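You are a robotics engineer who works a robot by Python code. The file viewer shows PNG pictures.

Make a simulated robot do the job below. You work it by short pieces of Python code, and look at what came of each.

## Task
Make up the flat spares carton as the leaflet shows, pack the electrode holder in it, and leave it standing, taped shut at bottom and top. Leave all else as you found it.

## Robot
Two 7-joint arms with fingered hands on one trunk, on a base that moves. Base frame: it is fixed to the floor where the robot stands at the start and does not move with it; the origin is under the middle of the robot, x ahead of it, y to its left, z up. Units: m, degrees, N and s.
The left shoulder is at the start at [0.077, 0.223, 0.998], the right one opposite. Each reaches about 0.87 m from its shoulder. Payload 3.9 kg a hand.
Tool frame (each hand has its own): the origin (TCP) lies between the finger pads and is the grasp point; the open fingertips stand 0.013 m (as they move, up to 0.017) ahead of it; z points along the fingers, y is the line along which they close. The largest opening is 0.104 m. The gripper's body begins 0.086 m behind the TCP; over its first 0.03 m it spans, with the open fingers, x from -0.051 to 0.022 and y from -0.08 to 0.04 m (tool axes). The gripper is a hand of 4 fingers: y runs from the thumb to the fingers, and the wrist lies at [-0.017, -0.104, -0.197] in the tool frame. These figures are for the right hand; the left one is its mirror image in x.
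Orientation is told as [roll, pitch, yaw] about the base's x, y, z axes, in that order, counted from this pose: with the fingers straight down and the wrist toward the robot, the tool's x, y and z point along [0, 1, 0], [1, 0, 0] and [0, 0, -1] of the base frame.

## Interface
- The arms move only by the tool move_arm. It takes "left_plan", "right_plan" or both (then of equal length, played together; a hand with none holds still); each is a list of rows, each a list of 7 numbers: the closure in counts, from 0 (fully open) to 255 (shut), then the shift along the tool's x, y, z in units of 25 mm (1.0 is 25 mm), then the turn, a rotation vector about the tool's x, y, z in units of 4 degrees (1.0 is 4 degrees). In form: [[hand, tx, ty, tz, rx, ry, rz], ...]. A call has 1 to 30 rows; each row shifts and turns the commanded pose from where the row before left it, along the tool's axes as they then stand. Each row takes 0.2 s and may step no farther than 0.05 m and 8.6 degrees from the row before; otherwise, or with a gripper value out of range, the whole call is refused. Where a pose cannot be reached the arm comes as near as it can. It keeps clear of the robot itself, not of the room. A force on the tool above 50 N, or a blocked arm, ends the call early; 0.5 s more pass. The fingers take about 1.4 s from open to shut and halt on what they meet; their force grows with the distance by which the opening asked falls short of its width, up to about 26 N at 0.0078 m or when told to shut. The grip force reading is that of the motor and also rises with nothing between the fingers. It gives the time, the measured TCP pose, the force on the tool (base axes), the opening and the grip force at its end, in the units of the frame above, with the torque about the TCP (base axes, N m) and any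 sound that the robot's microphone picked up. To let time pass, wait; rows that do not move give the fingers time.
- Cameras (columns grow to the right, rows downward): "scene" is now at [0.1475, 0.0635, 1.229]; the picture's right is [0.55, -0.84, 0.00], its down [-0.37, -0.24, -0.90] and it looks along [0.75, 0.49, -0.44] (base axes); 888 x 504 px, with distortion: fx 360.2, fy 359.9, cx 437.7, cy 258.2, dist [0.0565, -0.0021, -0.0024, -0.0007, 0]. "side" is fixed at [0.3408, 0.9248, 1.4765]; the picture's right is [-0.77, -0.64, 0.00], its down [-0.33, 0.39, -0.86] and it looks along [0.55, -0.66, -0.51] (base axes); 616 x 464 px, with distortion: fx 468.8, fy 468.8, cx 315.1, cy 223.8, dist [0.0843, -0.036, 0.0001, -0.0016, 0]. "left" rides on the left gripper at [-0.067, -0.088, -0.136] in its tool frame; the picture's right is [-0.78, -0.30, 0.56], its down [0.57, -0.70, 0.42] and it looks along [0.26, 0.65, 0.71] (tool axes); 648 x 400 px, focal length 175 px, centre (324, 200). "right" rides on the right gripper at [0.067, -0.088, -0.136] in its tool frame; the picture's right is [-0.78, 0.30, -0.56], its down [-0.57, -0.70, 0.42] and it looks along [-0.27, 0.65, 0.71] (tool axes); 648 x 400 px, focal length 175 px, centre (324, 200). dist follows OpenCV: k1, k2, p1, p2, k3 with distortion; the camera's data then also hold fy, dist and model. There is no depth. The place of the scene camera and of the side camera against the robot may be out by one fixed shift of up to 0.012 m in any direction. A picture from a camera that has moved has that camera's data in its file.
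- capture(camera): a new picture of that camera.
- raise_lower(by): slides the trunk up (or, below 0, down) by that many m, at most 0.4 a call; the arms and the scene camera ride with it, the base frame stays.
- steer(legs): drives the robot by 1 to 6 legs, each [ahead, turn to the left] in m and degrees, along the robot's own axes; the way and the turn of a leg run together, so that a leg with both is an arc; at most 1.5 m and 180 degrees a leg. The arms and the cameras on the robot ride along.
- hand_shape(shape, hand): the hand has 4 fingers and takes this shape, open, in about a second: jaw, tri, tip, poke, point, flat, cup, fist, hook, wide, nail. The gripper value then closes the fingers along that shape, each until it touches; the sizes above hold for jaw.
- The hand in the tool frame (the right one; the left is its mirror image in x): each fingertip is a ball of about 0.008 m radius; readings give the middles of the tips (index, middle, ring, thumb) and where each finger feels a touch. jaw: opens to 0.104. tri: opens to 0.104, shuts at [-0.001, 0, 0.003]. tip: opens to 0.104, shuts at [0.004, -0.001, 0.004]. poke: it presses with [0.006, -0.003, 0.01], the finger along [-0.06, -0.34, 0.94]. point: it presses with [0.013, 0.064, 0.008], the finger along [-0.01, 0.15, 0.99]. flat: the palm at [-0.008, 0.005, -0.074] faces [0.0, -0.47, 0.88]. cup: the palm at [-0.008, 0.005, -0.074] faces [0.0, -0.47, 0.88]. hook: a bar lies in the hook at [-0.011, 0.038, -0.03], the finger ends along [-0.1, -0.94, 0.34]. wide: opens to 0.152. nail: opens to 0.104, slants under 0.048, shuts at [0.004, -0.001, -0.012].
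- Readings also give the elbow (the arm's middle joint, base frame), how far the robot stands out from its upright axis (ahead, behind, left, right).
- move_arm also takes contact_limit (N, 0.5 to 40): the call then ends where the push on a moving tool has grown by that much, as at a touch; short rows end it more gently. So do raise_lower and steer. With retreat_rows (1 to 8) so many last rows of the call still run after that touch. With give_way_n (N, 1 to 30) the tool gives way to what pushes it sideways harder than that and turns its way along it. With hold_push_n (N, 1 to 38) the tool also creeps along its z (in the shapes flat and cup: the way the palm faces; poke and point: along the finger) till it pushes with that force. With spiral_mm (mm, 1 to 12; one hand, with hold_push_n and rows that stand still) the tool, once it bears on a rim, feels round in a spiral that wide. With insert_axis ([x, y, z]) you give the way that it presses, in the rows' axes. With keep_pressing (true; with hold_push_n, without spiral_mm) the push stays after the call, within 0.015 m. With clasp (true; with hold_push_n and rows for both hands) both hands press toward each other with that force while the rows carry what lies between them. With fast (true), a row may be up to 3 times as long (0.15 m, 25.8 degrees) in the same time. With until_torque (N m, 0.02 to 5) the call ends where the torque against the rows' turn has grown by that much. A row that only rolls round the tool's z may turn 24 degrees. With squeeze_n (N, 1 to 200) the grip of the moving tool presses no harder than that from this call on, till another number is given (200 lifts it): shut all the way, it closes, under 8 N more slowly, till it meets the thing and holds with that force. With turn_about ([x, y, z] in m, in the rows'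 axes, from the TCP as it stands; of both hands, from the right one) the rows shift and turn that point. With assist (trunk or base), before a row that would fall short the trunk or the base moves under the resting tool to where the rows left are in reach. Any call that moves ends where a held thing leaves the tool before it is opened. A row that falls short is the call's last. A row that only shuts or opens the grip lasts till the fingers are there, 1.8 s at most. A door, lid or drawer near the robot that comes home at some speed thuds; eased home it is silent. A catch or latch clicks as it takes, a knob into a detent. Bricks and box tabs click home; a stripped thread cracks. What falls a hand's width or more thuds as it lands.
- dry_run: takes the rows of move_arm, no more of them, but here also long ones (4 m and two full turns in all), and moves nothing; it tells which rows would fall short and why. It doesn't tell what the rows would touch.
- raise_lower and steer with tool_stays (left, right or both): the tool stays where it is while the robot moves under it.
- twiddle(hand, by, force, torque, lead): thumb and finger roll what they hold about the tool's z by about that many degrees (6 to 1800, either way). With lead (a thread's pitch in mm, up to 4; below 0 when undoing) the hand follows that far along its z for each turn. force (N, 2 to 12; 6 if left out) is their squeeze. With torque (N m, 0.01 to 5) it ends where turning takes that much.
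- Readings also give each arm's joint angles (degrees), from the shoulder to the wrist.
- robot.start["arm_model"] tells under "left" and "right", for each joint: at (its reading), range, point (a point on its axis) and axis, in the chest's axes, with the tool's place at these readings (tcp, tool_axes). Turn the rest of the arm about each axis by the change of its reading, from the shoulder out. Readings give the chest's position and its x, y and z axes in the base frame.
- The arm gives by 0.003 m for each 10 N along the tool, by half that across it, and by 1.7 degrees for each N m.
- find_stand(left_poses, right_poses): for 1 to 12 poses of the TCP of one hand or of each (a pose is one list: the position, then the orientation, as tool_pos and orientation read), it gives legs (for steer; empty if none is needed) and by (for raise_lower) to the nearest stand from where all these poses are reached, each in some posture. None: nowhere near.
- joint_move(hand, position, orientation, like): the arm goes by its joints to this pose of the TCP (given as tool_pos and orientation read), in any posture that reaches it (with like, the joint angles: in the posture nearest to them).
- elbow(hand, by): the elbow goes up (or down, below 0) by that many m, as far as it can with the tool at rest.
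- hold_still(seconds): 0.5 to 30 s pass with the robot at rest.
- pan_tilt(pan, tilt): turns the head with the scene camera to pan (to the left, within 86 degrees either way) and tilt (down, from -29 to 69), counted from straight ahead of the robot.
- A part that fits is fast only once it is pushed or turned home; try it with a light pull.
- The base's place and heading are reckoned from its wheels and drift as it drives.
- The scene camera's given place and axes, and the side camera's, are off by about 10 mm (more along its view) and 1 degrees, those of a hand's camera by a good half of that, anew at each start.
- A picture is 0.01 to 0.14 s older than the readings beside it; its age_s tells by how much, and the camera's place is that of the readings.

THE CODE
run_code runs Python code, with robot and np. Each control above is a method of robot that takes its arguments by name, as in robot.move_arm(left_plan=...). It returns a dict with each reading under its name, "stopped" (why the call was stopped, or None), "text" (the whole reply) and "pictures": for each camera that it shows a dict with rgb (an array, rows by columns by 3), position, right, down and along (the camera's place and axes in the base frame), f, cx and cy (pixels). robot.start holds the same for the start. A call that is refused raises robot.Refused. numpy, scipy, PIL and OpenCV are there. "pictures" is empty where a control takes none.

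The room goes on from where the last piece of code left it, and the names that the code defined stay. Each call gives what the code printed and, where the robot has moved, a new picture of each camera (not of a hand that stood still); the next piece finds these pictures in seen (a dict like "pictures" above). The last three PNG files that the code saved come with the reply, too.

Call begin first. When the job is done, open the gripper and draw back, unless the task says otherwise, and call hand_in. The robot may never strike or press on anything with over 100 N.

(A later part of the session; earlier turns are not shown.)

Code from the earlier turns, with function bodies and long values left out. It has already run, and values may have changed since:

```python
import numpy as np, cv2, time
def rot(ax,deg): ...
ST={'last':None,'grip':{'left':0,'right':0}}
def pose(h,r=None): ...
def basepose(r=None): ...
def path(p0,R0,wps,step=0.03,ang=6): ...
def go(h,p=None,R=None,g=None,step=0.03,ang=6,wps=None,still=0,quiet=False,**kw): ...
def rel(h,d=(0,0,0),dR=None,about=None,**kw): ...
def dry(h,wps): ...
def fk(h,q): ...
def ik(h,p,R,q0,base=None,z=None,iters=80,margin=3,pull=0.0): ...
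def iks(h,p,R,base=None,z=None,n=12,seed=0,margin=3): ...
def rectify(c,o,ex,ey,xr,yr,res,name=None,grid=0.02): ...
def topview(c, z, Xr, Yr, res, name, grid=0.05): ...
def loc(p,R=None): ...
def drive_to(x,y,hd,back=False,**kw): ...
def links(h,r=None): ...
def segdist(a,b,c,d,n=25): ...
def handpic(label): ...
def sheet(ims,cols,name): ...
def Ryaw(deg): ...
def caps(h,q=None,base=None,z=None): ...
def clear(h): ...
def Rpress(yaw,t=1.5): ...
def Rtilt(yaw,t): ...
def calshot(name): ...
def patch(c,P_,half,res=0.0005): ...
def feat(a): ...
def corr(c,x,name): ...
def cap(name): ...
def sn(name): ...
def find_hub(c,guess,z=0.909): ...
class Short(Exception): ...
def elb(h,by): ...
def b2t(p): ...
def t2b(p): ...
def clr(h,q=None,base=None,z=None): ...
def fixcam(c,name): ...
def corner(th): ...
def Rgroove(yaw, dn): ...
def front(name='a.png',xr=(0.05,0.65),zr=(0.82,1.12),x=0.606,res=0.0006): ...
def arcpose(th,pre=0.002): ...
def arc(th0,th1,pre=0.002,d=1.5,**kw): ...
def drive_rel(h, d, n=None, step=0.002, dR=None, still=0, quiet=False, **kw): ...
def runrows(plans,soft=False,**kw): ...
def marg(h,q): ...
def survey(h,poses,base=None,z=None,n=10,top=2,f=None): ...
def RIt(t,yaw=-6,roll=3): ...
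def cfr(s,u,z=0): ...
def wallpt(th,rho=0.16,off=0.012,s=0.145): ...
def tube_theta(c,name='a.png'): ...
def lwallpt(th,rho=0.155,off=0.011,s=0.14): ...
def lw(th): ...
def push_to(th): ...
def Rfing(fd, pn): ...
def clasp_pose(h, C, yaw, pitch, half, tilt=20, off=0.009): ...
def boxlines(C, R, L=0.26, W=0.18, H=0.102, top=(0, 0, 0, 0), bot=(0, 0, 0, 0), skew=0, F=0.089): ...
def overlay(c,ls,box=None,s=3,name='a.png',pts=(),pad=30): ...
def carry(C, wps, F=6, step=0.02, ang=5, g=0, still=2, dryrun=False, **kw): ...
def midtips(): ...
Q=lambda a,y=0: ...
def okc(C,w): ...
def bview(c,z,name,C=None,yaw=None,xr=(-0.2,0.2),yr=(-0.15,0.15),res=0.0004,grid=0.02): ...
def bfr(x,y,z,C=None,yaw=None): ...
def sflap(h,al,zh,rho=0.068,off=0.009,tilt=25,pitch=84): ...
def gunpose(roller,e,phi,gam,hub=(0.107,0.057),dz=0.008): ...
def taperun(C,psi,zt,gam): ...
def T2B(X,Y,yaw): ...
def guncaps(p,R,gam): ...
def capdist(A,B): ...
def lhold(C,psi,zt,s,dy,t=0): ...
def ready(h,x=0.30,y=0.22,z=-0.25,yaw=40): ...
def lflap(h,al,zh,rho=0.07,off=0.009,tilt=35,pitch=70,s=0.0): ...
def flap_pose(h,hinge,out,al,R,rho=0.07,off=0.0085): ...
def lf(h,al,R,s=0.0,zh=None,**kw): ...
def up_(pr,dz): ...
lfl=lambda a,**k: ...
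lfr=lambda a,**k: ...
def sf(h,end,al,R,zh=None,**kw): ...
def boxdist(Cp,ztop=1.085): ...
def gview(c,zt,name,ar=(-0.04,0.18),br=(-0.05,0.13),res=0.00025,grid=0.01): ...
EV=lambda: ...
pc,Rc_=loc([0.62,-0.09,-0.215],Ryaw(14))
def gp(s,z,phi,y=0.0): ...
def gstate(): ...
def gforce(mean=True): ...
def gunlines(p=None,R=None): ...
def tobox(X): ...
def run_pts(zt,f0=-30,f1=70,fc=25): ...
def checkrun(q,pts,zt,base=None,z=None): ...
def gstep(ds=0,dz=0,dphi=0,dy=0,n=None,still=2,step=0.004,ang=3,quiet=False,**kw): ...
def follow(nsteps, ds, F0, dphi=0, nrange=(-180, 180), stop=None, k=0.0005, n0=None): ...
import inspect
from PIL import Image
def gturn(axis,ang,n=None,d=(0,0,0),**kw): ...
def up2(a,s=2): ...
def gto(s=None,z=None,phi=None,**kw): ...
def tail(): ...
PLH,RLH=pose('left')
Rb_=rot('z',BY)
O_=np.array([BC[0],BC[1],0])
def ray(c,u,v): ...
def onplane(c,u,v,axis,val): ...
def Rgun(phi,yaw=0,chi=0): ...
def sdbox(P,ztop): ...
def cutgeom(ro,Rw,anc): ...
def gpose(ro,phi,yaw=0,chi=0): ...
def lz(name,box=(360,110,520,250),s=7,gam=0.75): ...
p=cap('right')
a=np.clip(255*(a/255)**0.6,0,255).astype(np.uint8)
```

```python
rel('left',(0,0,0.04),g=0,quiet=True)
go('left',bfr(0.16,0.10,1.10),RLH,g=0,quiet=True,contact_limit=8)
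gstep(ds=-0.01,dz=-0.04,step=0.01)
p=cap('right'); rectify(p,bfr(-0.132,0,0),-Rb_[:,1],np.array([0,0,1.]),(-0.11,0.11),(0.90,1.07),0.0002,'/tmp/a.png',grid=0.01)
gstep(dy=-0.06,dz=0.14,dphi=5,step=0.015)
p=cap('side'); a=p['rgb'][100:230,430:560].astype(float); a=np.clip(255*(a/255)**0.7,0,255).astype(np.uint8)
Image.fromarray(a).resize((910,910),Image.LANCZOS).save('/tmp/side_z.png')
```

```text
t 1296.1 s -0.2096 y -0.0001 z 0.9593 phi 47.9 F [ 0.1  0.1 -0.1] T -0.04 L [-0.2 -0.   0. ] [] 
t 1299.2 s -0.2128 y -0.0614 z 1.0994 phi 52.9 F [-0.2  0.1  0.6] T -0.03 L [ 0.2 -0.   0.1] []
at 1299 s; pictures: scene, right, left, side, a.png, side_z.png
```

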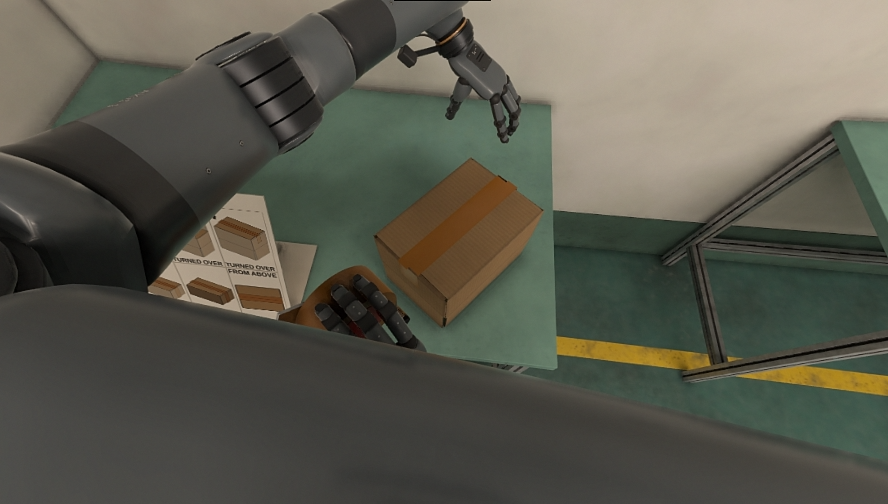

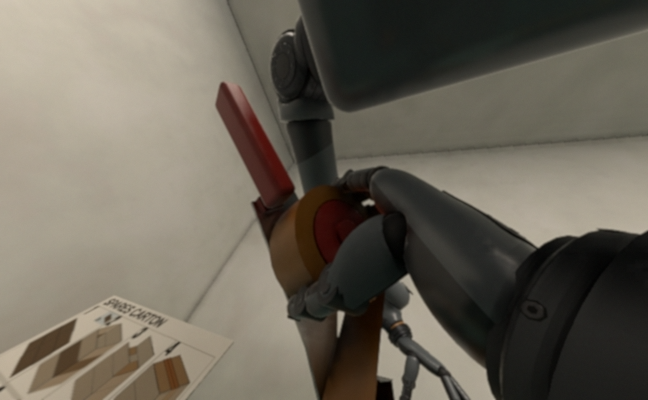

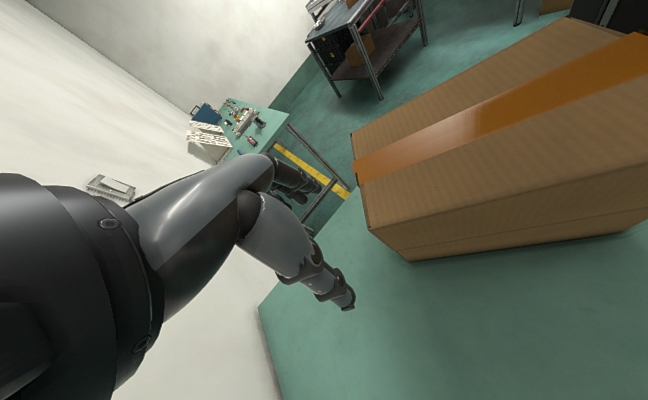

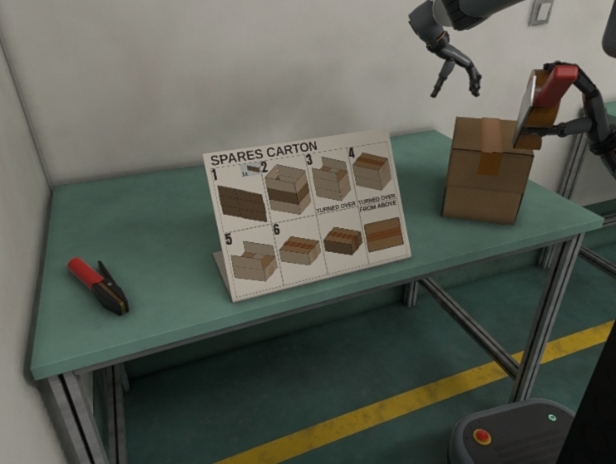

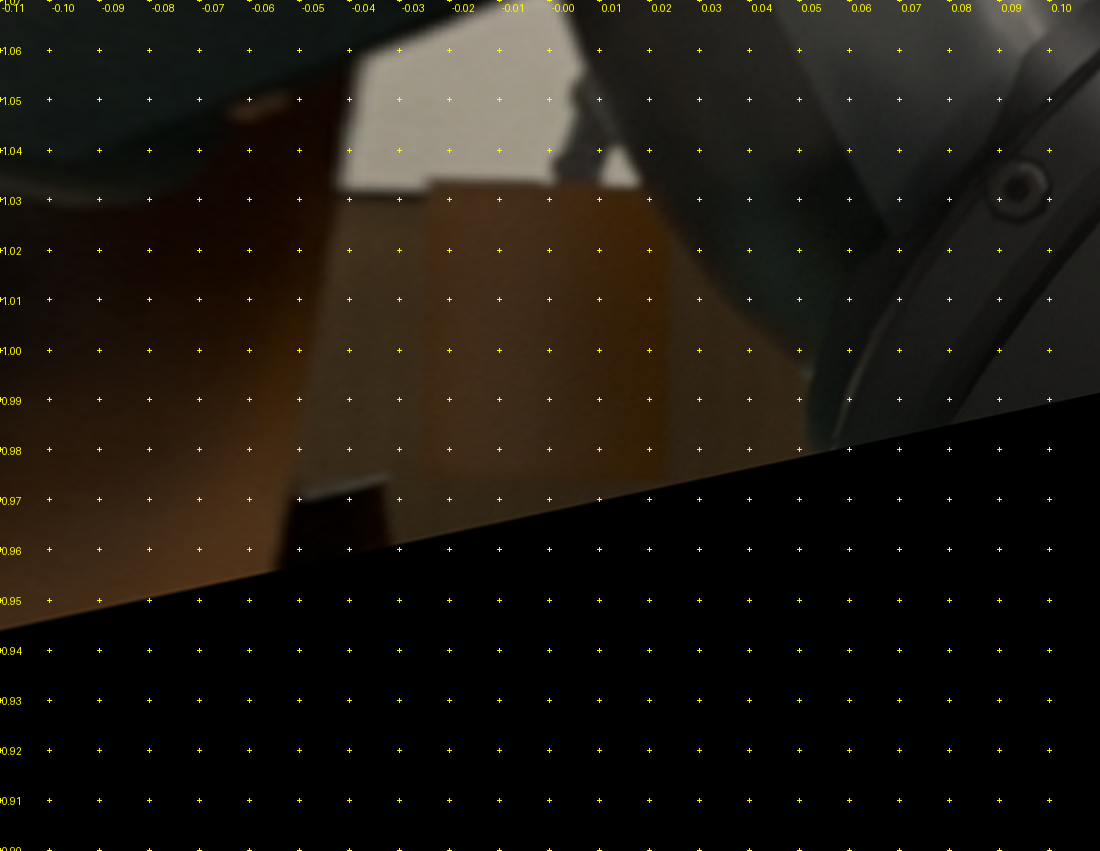

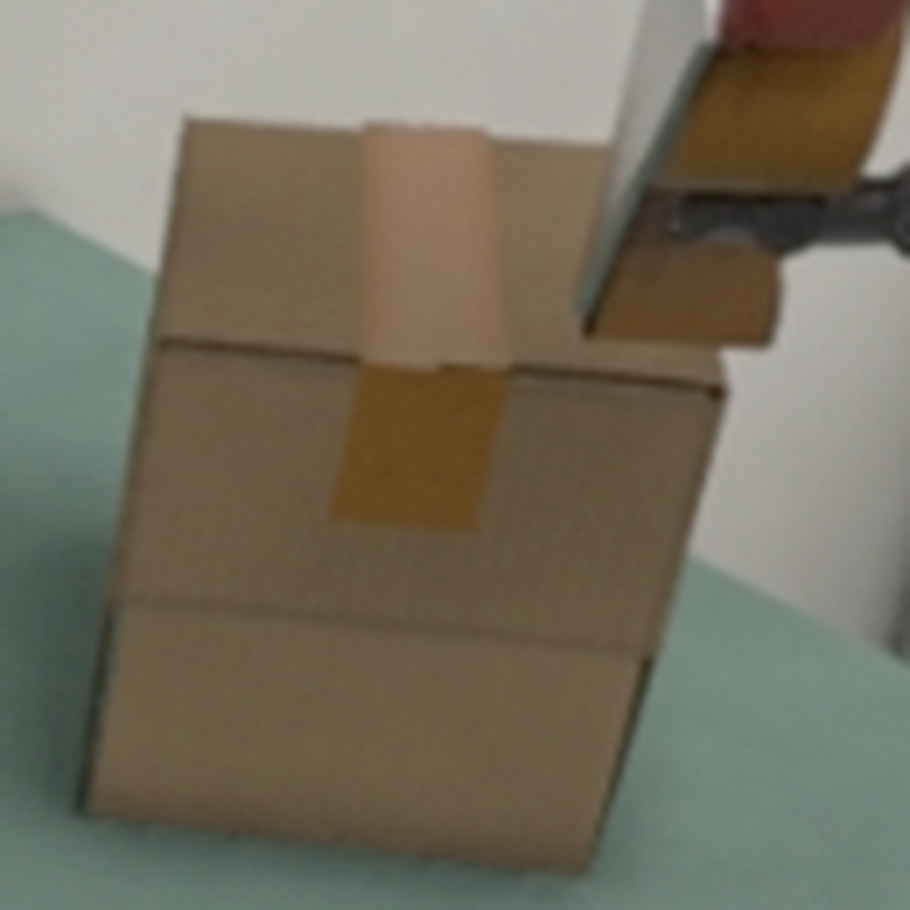

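```python
q0=np.array(ST['last']['left_joint angles']); print(q0)
for dy in (-30,-50,-70):
  for cs_,cy_ in ((0.22,0.14),(0.20,0.16),(0.25,0.12)):
    R_=rot('z',dy)@RLH; p_=bfr(cs_,cy_,1.22)-R_@np.array([-0.067,-0.088,-0.136])
    q,e,_=ik('left',p_,R_,q0); print(dy,cs_,cy_,(Rb_.T@(p_-O_)).round(3),q.round(0),round(float(e),4))
```

```text
[ 63.6  19.1 -46.4  41.5  95.  -78.1 -82.1]
-30 0.22 0.14 [0.27  0.037 1.087] [  78.   -3.  -49.   12.   92.  -85. -111.] 0.0986
-30 0.2 0.16 [0.25  0.057 1.087] [  77.   -1.  -49.   12.   92.  -87. -112.] 0.0885
-30 0.25 0.12 [0.3   0.017 1.087] [  78.   -5.  -50.   12.   92.  -81. -109.] 0.1165
-50 0.22 0.14 [0.232 0.026 1.087] [  79.   -5.  -54.   12.   91.  -95. -126.] 0.0884
-50 0.2 0.16 [0.212 0.046 1.087] [  78.   -3.  -54.   12.   91.  -96. -127.] 0.0778
-50 0.25 0.12 [0.262 0.006 1.087] [  79.   -7.  -54.   12.   92.  -92. -124.] 0.1068
-70 0.22 0.14 [0.193 0.029 1.087] [  78.   -4.  -61.   17.   91. -103. -139.] 0.0732
-70 0.2 0.16 [0.173 0.049 1.087] [  77.   -1.  -61.   18.   91. -104. -141.] 0.0614
-70 0.25 0.12 [0.223 0.009 1.087] [  79.   -6.  -61.   15.   91. -101. -139.] 0.0926
at 1299 s; pictures: none, as the robot has not moved
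```

```python
CAMP=np.array([-0.067,-0.088,-0.136]); CAMR=np.array([[-0.78,-0.30,0.56],[0.57,-0.70,0.42],[0.26,0.65,0.71]])
def viewsearch(target,ok,n=3000,q0=None,sig=(20,25,30,30,40,35,40),seed=0):
    rng=np.random.default_rng(seed); q0=np.array(ST['last']['left_joint angles']) if q0 is None else q0
    lim=np.array(robot.start['arm_model']['left']['range']); out=[]
    for i in range(n):
        q=np.clip(q0+rng.normal(0,1,7)*sig,lim[:,0]+6,lim[:,1]-6); f=fk('left',q); p_,R_=f[0],f[1]
        c=p_+R_@CAMP; v=CAMR@(R_.T@(target-c))
        if v[2]<0.05: continue
        u,w=324+175*v[0]/v[2],200+175*v[1]/v[2]
        if not(20<w<380 and 30<u<620 and (u>400 or w<120)): continue
        if ok(p_,R_,c,q): out.append((np.abs(q-q0).max(),q,p_,R_,c,(u,w)))
    return sorted(out,key=lambda x:x[0])
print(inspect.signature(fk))
tb=lambda X:Rb_.T@(np.array(X)-O_)
res=viewsearch(bfr(0.132,0,1.0),lambda p_,R_,c,q: tb(c)[0]>0.19 and abs(tb(c)[1])<0.3 and p_[2]>0.95 and c[2]<1.3 and (tb(p_)[0]>0.22 or p_[2]>1.12 or tb(p_)[1]>0.19),n=12000)
for r_ in res[:8]: print(round(r_[0]),r_[1].round(0),tb(r_[2]).round(3),tb(r_[4]).round(3),np.round(r_[5]),(Rb_.T@r_[3][:,2]).round(2))
```

```text
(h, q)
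at 1299 s; pictures: none, as the robot has not moved
```

```python
import types
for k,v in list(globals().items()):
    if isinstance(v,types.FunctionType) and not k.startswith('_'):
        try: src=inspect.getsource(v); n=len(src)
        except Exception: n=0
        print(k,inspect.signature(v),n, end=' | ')
print()
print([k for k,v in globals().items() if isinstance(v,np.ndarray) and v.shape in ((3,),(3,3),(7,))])
```

```text
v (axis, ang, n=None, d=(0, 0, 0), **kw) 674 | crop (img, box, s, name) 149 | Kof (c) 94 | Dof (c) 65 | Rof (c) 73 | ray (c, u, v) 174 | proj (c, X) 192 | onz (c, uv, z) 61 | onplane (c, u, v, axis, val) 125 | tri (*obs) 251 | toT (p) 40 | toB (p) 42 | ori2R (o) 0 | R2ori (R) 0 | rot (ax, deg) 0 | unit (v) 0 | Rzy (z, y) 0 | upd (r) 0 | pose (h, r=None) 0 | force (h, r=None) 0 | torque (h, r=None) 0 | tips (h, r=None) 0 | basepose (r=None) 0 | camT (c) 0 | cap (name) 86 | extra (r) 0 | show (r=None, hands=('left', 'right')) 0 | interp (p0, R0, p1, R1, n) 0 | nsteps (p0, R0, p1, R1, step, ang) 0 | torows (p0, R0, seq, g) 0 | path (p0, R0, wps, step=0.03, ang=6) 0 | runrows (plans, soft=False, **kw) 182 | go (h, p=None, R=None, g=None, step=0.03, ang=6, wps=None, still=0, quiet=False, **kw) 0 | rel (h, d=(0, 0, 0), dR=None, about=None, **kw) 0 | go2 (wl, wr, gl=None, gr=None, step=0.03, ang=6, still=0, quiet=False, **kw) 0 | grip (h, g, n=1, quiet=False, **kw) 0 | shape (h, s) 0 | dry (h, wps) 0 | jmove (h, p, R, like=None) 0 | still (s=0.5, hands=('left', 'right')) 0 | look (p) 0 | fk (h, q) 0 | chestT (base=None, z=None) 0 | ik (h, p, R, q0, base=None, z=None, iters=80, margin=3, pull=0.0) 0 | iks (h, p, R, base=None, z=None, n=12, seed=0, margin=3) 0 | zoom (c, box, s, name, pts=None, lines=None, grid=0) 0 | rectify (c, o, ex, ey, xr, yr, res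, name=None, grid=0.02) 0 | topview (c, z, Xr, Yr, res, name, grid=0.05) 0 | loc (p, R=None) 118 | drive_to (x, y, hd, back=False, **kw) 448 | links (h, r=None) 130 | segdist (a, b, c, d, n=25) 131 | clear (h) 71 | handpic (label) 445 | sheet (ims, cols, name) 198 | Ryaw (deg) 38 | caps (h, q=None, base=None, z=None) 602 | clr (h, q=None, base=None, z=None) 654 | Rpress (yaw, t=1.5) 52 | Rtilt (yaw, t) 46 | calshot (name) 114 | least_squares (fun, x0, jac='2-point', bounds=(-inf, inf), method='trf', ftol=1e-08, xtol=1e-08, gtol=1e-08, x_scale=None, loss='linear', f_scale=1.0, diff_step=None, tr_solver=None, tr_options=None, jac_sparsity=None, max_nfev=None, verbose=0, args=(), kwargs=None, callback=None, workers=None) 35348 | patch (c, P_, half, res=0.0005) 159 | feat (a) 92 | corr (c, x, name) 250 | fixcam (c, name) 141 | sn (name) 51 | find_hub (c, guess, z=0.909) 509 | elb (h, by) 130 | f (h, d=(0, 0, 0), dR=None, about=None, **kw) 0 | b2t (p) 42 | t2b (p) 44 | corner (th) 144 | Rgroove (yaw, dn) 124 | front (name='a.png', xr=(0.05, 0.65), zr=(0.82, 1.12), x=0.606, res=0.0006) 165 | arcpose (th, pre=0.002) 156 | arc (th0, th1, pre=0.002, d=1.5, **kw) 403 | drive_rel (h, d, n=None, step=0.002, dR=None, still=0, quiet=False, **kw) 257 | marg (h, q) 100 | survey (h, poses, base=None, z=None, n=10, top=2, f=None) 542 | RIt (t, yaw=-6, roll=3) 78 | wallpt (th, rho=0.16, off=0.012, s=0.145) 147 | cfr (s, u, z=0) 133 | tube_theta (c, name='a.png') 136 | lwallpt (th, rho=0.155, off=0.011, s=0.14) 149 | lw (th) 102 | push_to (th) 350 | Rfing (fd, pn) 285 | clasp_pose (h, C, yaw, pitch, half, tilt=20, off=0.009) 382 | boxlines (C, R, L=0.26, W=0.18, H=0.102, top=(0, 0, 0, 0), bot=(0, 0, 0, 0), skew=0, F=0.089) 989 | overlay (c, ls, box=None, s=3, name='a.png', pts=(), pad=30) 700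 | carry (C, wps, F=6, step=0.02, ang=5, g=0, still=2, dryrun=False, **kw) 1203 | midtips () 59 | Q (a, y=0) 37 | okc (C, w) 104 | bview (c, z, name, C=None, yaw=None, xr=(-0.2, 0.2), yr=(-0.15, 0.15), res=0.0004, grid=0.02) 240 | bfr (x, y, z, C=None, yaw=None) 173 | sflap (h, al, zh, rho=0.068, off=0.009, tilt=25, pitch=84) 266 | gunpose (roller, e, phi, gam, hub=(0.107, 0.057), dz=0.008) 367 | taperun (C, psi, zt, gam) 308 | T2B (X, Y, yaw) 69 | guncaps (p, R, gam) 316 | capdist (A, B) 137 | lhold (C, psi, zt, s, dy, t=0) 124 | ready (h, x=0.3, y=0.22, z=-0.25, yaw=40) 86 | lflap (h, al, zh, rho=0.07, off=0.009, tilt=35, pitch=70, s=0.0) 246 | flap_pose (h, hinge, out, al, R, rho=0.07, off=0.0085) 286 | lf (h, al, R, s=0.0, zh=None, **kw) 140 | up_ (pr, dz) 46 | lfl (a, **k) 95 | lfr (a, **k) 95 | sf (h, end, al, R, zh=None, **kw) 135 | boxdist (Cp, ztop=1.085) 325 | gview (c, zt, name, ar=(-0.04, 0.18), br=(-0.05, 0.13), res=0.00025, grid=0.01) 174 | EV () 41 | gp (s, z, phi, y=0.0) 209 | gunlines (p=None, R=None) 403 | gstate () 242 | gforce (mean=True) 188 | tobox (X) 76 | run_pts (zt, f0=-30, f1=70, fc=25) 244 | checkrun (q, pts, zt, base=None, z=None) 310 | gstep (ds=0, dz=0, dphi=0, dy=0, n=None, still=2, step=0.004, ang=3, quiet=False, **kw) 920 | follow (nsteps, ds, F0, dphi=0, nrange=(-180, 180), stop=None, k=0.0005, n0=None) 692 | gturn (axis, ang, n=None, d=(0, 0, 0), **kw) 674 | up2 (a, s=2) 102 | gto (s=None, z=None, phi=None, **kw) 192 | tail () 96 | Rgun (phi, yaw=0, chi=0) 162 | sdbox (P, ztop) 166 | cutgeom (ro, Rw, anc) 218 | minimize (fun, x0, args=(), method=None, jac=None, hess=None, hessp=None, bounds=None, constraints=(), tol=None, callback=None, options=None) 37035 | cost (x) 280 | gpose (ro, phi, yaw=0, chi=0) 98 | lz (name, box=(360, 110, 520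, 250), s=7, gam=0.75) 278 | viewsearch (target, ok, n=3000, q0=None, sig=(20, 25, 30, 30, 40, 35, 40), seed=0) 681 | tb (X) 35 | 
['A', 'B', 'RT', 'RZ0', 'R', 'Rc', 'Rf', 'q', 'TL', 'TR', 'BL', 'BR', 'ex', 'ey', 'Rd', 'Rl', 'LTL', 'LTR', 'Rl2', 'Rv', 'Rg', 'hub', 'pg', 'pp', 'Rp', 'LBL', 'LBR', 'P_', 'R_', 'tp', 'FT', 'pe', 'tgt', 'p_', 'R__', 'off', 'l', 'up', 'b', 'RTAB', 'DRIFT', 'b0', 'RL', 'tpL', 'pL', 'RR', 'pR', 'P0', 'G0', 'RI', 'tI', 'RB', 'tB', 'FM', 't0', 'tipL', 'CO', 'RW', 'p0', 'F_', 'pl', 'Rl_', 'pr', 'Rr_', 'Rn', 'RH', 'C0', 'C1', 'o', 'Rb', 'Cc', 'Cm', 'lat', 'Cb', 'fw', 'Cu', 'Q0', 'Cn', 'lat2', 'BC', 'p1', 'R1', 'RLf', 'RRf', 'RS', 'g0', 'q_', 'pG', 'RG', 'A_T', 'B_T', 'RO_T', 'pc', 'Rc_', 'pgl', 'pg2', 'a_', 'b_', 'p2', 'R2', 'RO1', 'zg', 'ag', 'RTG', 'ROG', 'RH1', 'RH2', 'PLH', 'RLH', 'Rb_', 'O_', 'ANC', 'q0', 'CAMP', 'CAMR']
at 1299 s; pictures: none, as the robot has not moved
```

```python
print(pose('right'), ST['last']['right_joint angles'])
for s_ in iks('right',pc,Rc_,n=16)[:5]: print(s_[0],s_[1].round(0))
```

```text
(array([ 0.5815, -0.0467,  1.2039]), array([[-0.3784, -0.0303,  0.9251],
       [ 0.9249, -0.053 ,  0.3766],
       [ 0.0376,  0.9981,  0.0481]])) [-31.0, 18.4, -66.9, 102.8, -12.7, 57.0, -6.5]
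40.320464917762195 [  93.   62.  -94.   95. -104.   47. -132.]
38.123881254351375 [  84.   62.  -83.   95. -109.   52. -134.]
32.88988861322673 [ 46.  45. -45. 111.  39. -79.  48.]
31.81985786678905 [ 52.  51. -53. 112.  43. -73.  54.]
27.025178298236952 [ 37.  29. -31. 109.  27. -88.  35.]
at 1299 s; pictures: none, as the robot has not moved
```

```python
pk=ready('left',0.34,0.34,-0.20,30); print(pk[0],b2t(pk[0]))
W=[(bfr(0.10,0.20,1.22),RLH),pk]
print(dry('left',W)[:200])
q=np.array(ST['last']['left_joint angles']); p0,R0_=pose('left')
for p_,R_ in path(p0,R0_,W,step=0.06,ang=12):
    q,e,_=ik('left',p_,R_,q); print(q.round(0),round(float(e),3),clr('left',q),capdist(caps('left',q),guncaps(*pose('right'),55)))
```

```text
[0.8048 0.0316 1.269 ] [0.6957 0.4057 1.269 ]
left hand would fall short: row 2 (row 2: joint 2, 4, 5 at its end (1 is at the shoulder); short by 0.03 m and 6.0 degrees; another posture of the arm reaches the last pose; with assist the robot look
[ 62.  27. -45.  52.  97. -82. -78.] 0.0 ('upper', 0.206, 0.241, 'palm', 0.337) (0.103, 'upper', 'handle')
[ 62.  34. -42.  57.  99. -87. -77.] 0.0 ('upper', 0.212, 0.235, 'palm', 0.377) (0.105, 'upper', 'handle')
[ 63.  38. -40.  58. 101. -91. -77.] 0.0 ('upper', 0.226, 0.23, 'palm', 0.417) (0.107, 'upper', 'handle')
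[ 51.  52. -36.  83. 103. -83. -60.] 0.0 ('elbow', 0.219, 0.289, 'palm', 0.424) (0.098, 'upper', 'handle')
[ 40.  64. -31. 101. 103. -75. -48.] 0.0 ('elbow', 0.232, 0.35, 'palm', 0.431) (0.094, 'upper', 'handle')
[ 28.  76. -24. 115. 104. -66. -37.] 0.0 ('cam', 0.235, 0.395, 'palm', 0.438) (0.094, 'upper', 'handle')
[ 11.  92. -12. 126. 108. -53. -29.] 0.0 ('palm', 0.218, 0.432, 'palm', 0.444) (0.097, 'upper', 'handle')
[  8. 127. -19. 134. 141. -27. -41.] 0.0 ('palm', 0.204, 0.47, 'palm', 0.451) (0.097, 'upper', 'handle')
[ 20. 141. -34. 141. 160. -20. -51.] 0.0 ('palm', 0.193, 0.508, 'palm', 0.458) (0.098, 'upper', 'handle')
[ 31. 144. -50. 141. 161. -24. -52.] 0.029 ('palm', 0.184, 0.526, 'palm', 0.458) (0.101, 'upper', 'handle')
at 1299 s; pictures: scene, side
```

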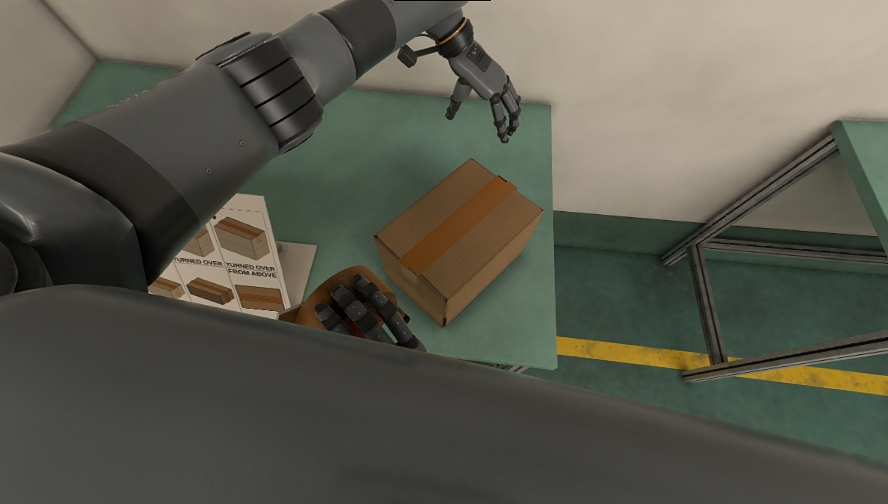

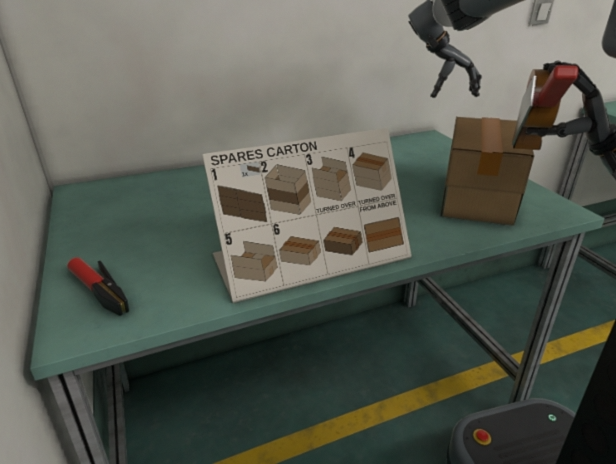

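```python
HD=basepose()[2]
pk=(loc([0.52,0.40,-0.15]),Rtilt(HD-25,50)); print(pk[0],b2t(pk[0]),pk[1][:,2])
W=[(bfr(0.10,0.22,1.22),rot('z',20)@RLH@rot('x',15)),pk]
print(dry('left',W)[:200])
q=np.array(ST['last']['left_joint angles']); p0,R0_=pose('left')
for p_,R_ in path(p0,R0_,W,step=0.06,ang=15):
    q,e,_=ik('left',p_,R_,q); print(q.round(0),round(float(e),3),clr('left',q),capdist(caps('left',q),guncaps(*pose('right'),55)))
```

```text
[ 0.9873 -0.0203  1.319 ] [0.8812 0.4456 1.319 ] [-0.3911  0.6587 -0.6428]
every row is in reach
left fingertips at the last pose, as now bent (base frame): [[0.994, -0.056, 1.273], [1.014, -0.044, 1.272], [1.036, -0.035, 1.274], [0.966, 0.014, 1.366]]
[ 61.  30. -47.  58.  93. -78. -68.] 0.0 ('upper', 0.202, 0.25, 'palm', 0.334) (0.102, 'upper', 'handle')
[ 61.  37. -47.  67.  91. -80. -58.] 0.0 ('upper', 0.213, 0.253, 'palm', 0.371) (0.104, 'upper', 'handle')
[ 63.  43. -47.  71.  89. -83. -50.] 0.0 ('upper', 0.232, 0.254, 'palm', 0.407) (0.107, 'upper', 'handle')
[ 62.  50. -47.  79.  88. -87. -36.] 0.0 ('upper', 0.246, 0.271, 'palm', 0.42) (0.107, 'upper', 'handle')
[ 61.  57. -48.  84.  87. -93. -24.] 0.0 ('upper', 0.262, 0.281, 'palm', 0.431) (0.108, 'upper', 'handle')
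[ 61.  62. -48.  87.  88. -99. -13.] 0.0 ('upper', 0.279, 0.29, 'palm', 0.441) (0.108, 'upper', 'handle')
[  62.   67.  -48.   88.   88. -105.   -5.] 0.0 ('palm', 0.281, 0.301, 'palm', 0.451) (0.109, 'upper', 'handle')
[  62.   72.  -49.   87.   89. -111.    2.] 0.0 ('palm', 0.272, 0.306, 'palm', 0.462) (0.109, 'upper', 'handle')
at 1299 s; pictures: scene, side
```

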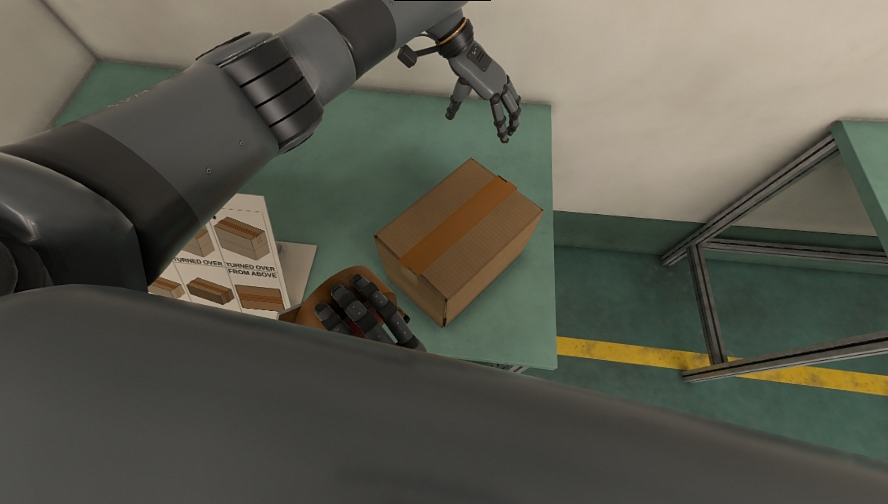

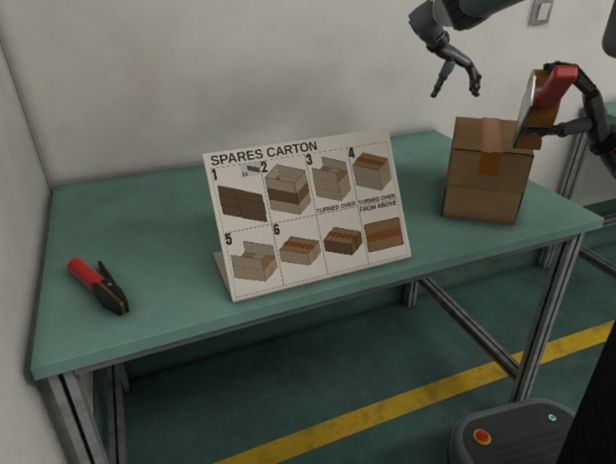

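```python
pk=(loc([0.52,0.40,-0.15]),Rtilt(HD-25,-25))
W=[(bfr(0.10,0.22,1.20),rot('z',20)@RLH@rot('x',-10)),pk]
d=dry('left',W); print(d[:100])
if 'every row' in d: go('left',wps=W,g=0,step=0.04,ang=8)
WR=[gp(-0.10,1.12,35,-0.04),gp(0.10,1.14,5,-0.02),(pc,Rc_)]
print(dry('right',WR)[:300])
q=np.array(ST['last']['right_joint angles']); p0,R0_=pose('right')
for p_,R_ in path(p0,R0_,WR,step=0.06,ang=15):
    q,e,_=ik('right',p_,R_,q); print(q.round(0),round(float(e),3),boxdist(caps('right',q),1.043),boxdist(guncaps(p_,R_,55),1.043),capdist(caps('left'),guncaps(p_,R_,55)))
```

```text
every row is in reach
left fingertips at the last pose, as now bent (base frame): [[1.004, -0.073, 1
L p[ 0.9875 -0.016   1.321 ] z[ 0.21 -0.36 -0.91] y[ 0.46 -0.78  0.42] F[-0.5  0.1 -0.1] T[0.01 0.   0.02] gap 0.1039 gf 0.1 q[-38  83  36 122 101 -31 -15]
  t 1303.1 stopped: None ['right_touch: [[0.0118, 0.0561, -0.022], [-0.0105, 0.0586, 0.0043], [-0.032, 0.0543, -0.0228], [0.0008, -0.0442, -0.0302]]', "left joints allow a turn about the tool's z of: [180.0, 0.0]"]
every row is in reach
right fingertips at the last pose, as now bent (base frame): [[0.855, -0.486, 1.249], [0.844, -0.507, 1.244], [0.832, -0.529, 1.248], [0.738, -0.457, 1.246]]
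[-30.  19. -63. 106.  -8.  54.  -0.] 0.0 (0.116, 'hand') (0.04, 'nose') (0.083, 'upper', 'handle')
[-28.  18. -59. 109.  -4.  50.   6.] 0.0 (0.103, 'hand') (0.032, 'nose') (0.092, 'upper', 'handle')
[-25.  17. -55. 112.   1.  45.  12.] 0.0 (0.103, 'hand') (0.04, 'nose') (0.126, 'upper', 'handle')
[-22.  17. -50. 112.   6.  41.  18.] 0.0 (0.104, 'hand') (0.042, 'nose') (0.18, 'upper', 'handle')
[-19.  16. -45. 112.  11.  36.  24.] 0.0 (0.106, 'hand') (0.045, 'nose') (0.242, 'upper', 'handle')
[-15.  15. -40. 111.  16.  31.  29.] 0.0 (0.11, 'hand') (0.049, 'nose') (0.298, 'cam', 'handle')
[-11.  14. -35. 109.  21.  26.  34.] 0.0 (0.114, 'hand') (0.055, 'nose') (0.34, 'palm', 'handle')
[ -6.  14. -30. 106.  26.  20.  39.] 0.0 (0.119, 'hand') (0.062, 'nose') (0.373, 'palm', 'handle')
[ -6.  15. -26. 113.  23.   2.  37.] 0.0 (0.153, 'hand') (0.061, 'nose') (0.346, 'palm', 'handle')
[ -4.  16. -23. 118.  20. -16.  37.] 0.0 (0.184, 'hand') (0.067, 'nose') (0.322, 'palm', 'handle')
[  1.  19. -22. 121.  17. -33.  39.] 0.0 (0.213, 'hand') (0.078, 'nose') (0.305, 'palm', 'handle')
[  9.  24. -23. 121.  18. -49.  40.] 0.0 (0.238, 'palm') (0.096, 'nose') (0.295, 'palm', 'handle')
[ 18.  27. -25. 120.  21. -63.  40.] 0.0 (0.258, 'palm') (0.122, 'nose') (0.296, 'palm', 'handle')
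[ 28.  30. -28. 115.  24. -76.  38.] 0.0 (0.267, 'palm') (0.141, 'roll') (0.308, 'palm', 'handle')
[ 37.  30. -32. 109.  28. -87.  36.] 0.0 (0.268, 'palm') (0.145, 'roll') (0.329, 'palm', 'handle')
at 1303 s; pictures: scene, left, side
```

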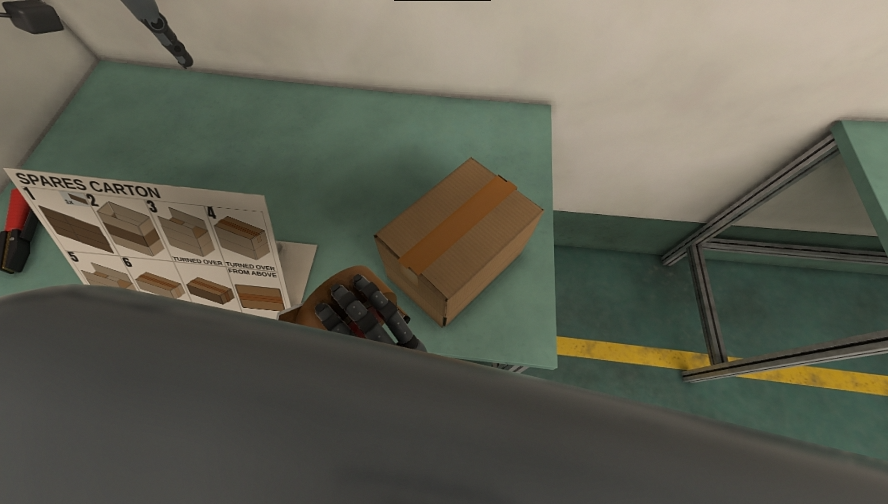

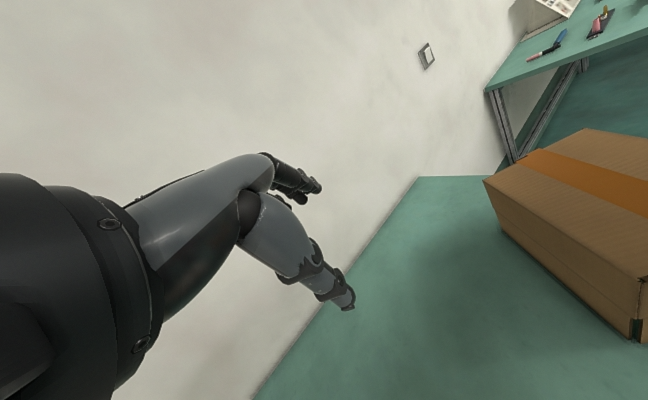

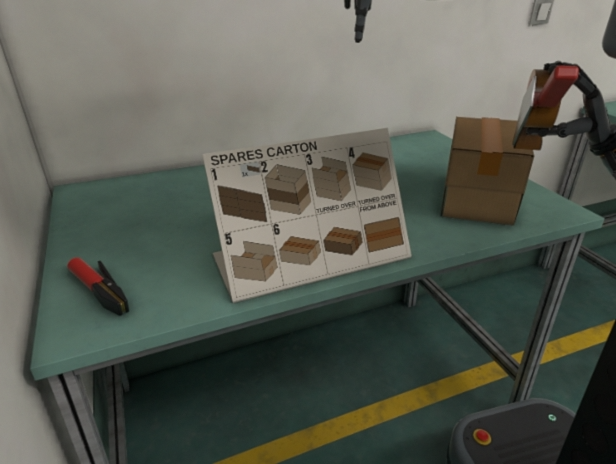

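```python
go('right',wps=WR[:2],g=255,step=0.03,ang=5,contact_limit=None) if False else go('right',wps=WR[:2],g=255,step=0.03,ang=5)
go('right',pc,Rc_,g=255,step=0.03,ang=5,still=2)
print(links('right'), clr('right'), clr('left'))
# check clearance of both arms along the drive
b0=basepose(); a=np.degrees(np.arctan2(0.066-b0[1],0.5-b0[0])); print(b0,a)
for bb in [(b0[0],b0[1],h) for h in np.linspace(b0[2],a,5)]+[(0.42,0.005,a),(0.5,0.066,a),(0.5,0.066,20),(0.5,0.066,5)]:
    print(np.round(bb,2),clr('left',base=bb),clr('right',base=bb),boxdist(caps('right',base=bb),1.043))
```

```text
R p[ 0.779 -0.41   1.253] z[0.94 0.35 0.03] y[ 0.25 -0.72  0.64] F[-0.8 -0.1 -4.3] T[-0.03 -0.03 -0.03] gap 0.0988 gf 26.4 q[ -4  14 -30 106  26  20  39]
  t 1306.7 stopped: None ['right_touch: [[0.012, 0.0561, -0.0221], [-0.0112, 0.058, 0.004], [-0.0329, 0.0549, -0.0211], [0.0008, -0.0448, -0.0299]]', "right joints allow a turn about the tool's z of: [20.0, -270.0]"]
R p[ 0.7858 -0.4751  1.2456] z[-0. -0. -1.] y[ 0.94 -0.35 -0.  ] F[-0.7  0.4 -4.7] T[0.03 0.03 0.01] gap 0.0987 gf 26.2 q[ 38  30 -33 109  28 -87  36]
  t 1311.4 stopped: None ['left_mean force: [-0.2, -0.32, 0.25]', 'right_mean force: [0.3, -0.06, -3.98]', 'right_touch: [[0.0118, 0.0561, -0.0215], [-0.0104, 0.0583, 0.004], [-0.0315, 0.0551, -0.021], [0.0012, -0.0442, -0.0292]]', "right joints allow a turn about the tool's z of: [50.0, -150.0]"]
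[[ 0.2752 -0.2874  1.4727]
 [ 0.3738 -0.4868  1.2855]
 [ 0.6847 -0.454   1.4428]
 [ 0.7157 -0.4655  1.3988]] ('cam', 0.47, 0.324, 'upper', 0.393) ('palm', 0.25, 0.394, 'palm', 0.52)
[  0.3323  -0.0577 -34.3   ] 36.41347676987204
[  0.33  -0.06 -34.3 ] ('palm', 0.25, 0.394, 'palm', 0.52) ('cam', 0.47, 0.324, 'upper', 0.393) (0.268, 'palm')
[  0.33  -0.06 -16.62] ('palm', 0.248, 0.492, 'palm', 0.52) ('cam', 0.349, 0.304, 'upper', 0.376) (0.233, 'elbow')
[ 0.33 -0.06  1.06] ('palm', 0.299, 0.435, 'palm', 0.522) ('palm', 0.249, 0.346, 'upper', 0.374) (0.191, 'upper')
[ 0.33 -0.06 18.74] ('palm', 0.435, 0.391, 'palm', 0.555) ('palm', 0.184, 0.446, 'upper', 0.374) (0.182, 'upper')
[ 0.33 -0.06 36.41] ('palm', 0.609, 0.408, 'palm', 0.65) ('elbow', 0.169, 0.513, 'upper', 0.374) (0.182, 'upper')
[ 0.42  0.   36.41] ('palm', 0.566, 0.311, 'palm', 0.623) ('elbow', 0.133, 0.417, 'upper', 0.374) (0.192, 'upper')
[ 0.5   0.07 36.41] ('palm', 0.535, 0.22, 'palm', 0.602) ('upper', 0.121, 0.325, 'upper', 0.374) (0.234, 'upper')
[ 0.5   0.07 20.  ] ('palm', 0.388, 0.203, 'palm', 0.535) ('elbow', 0.161, 0.365, 'upper', 0.374) (0.195, 'upper')
[0.5  0.07 5.  ] ('palm', 0.282, 0.234, 'palm', 0.521) ('elbow', 0.21, 0.274, 'upper', 0.374) (0.182, 'upper')
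at 1311 s; pictures: scene, right, side
```

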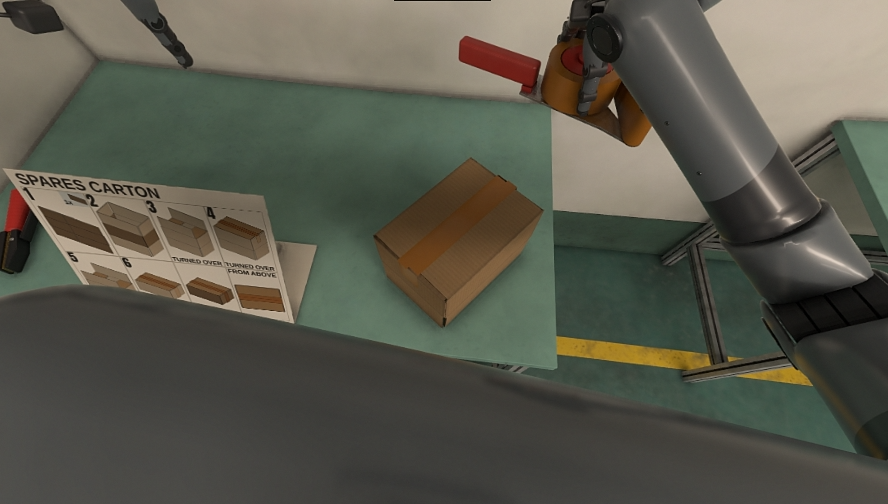

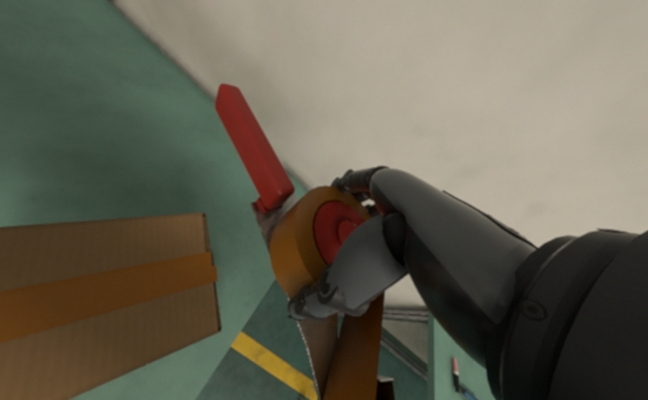

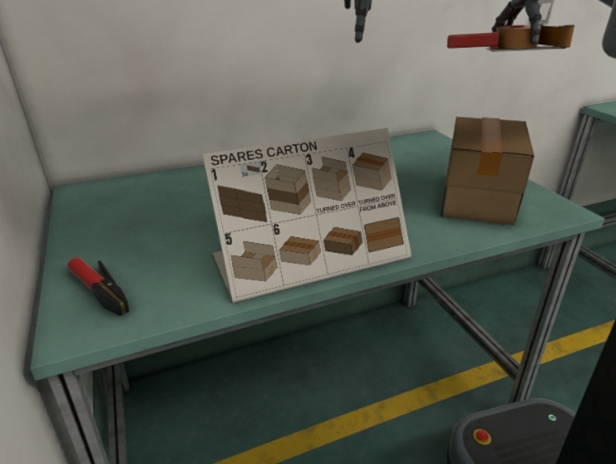

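```python
tg=pc+Rb_@np.array([0.17,-0.05,-0.08]); print(b2t(tg), dry('right',[(tg,Rc_)])[:80])
go('right',tg,Rc_,g=255,still=2,quiet=True,contact_limit=10) if False else go('right',tg,Rc_,g=255,still=2,quiet=True)
p=cap('right'); print(tb(p['position']))
rectify(p,bfr(0.134,0,0),Rb_[:,1],np.array([0,0,1.]),(-0.11,0.11),(0.84,1.07),0.00025,'/tmp/a.png',grid=0.01)
```

```text
[ 1.0169 -0.1969  1.1667] every row is in reach
right fingertips at the last pose, as now bent (base frame
[ 0.264  -0.0975  1.3043]
at 1314 s; pictures: scene, right, side, a.png
```

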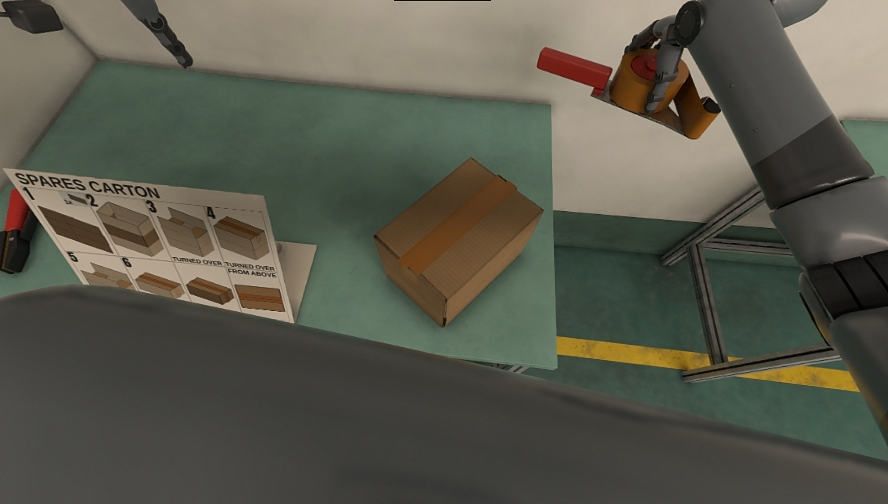

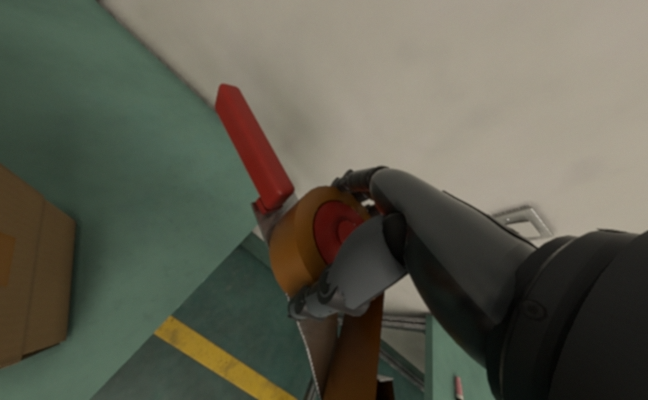

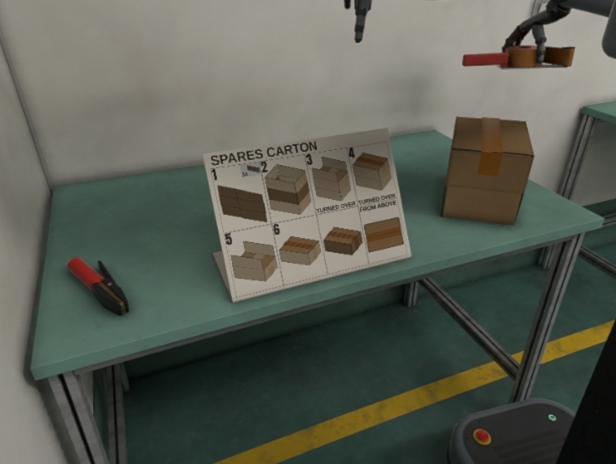

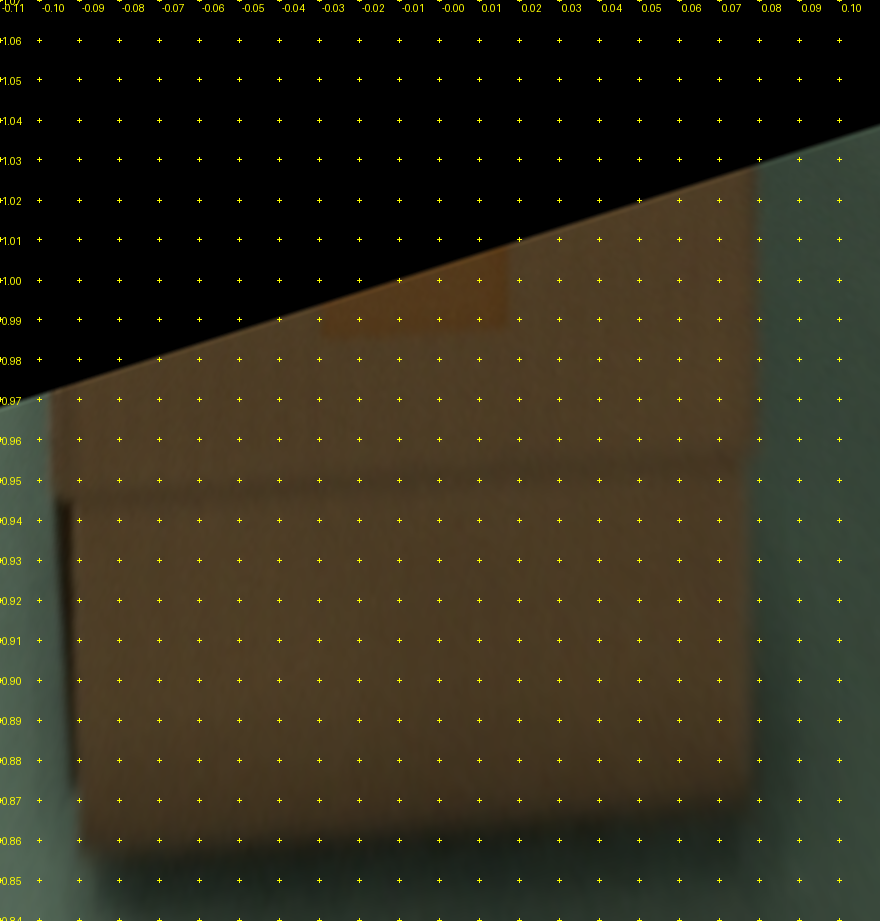

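```python
go('right',pc,Rc_,g=255,quiet=True)
drive_to(0.500,0.066,5)
print(pose('right'),ST['last']['chest position'])
q=np.array(ST['last']['right_joint angles']); p0,R0_=pose('right'); zc=ST['last']['chest position'][2]
PUT=np.array([1.122,0.008,0.875])
for p_,R_ in path(p0,R0_,[(PUT+[0,0,0.15],Ryaw(19)),(PUT,Ryaw(19))],step=0.06):
    q,e,_=ik('right',p_+[0,0,0],R_,q,z=1.42); print(p_.round(2),q.round(0),round(float(e),3),boxdist(caps('right',q,z=1.42),1.043),clr('right',q,z=1.42))
```

```text
[[0, 70.71347676987205], [0.20838661185402485, 0], [0, -31.413476769872034]] [0.4992 0.075  5.3   ] None ['right_touch: [[0.0129, 0.0564, -0.0208], [-0.0109, 0.0585, 0.0033], [-0.033, 0.0554, -0.0206], [0.0008, -0.0428, -0.0292]]']
(array([1.1195, 0.0425, 1.2459]), array([[-0.3338,  0.9426,  0.0049],
       [ 0.9426,  0.3338,  0.0017],
       [ 0.    ,  0.0052, -1.    ]])) [0.4993, 0.0753, 1.469]
[1.12 0.03 1.19] [ 36.  31. -32. 109.  28. -86.  35.] 0.0 (0.132, 'upper') ('fore', 0.172, 0.272, 'upper', 0.324)
[1.12 0.03 1.14] [ 31.  31. -34. 106.  25. -78.  34.] 0.0 (0.116, 'upper') ('fore', 0.143, 0.267, 'upper', 0.308)
[1.12 0.02 1.08] [ 27.  31. -36. 102.  22. -71.  34.] 0.0 (0.103, 'upper') ('fore', 0.114, 0.263, 'palm', 0.276)
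[1.12 0.01 1.02] [ 24.  30. -39.  96.  19. -63.  33.] 0.0 (0.087, 'elbow') ('fore', 0.087, 0.258, 'palm', 0.221)
[1.12 0.01 0.98] [ 23.  28. -41.  89.  16. -56.  34.] 0.0 (0.065, 'elbow') ('fore', 0.068, 0.258, 'palm', 0.171)
[1.12 0.01 0.92] [ 22.  25. -43.  80.  14. -48.  34.] 0.0 (0.044, 'elbow') ('fore', 0.063, 0.258, 'palm', 0.121)
[1.12 0.01 0.88] [ 23.  21. -45.  69.  12. -40.  35.] 0.0 (0.026, 'elbow') ('fore', 0.069, 0.258, 'palm', 0.071)
at 1323 s; pictures: scene, right, left, side
```

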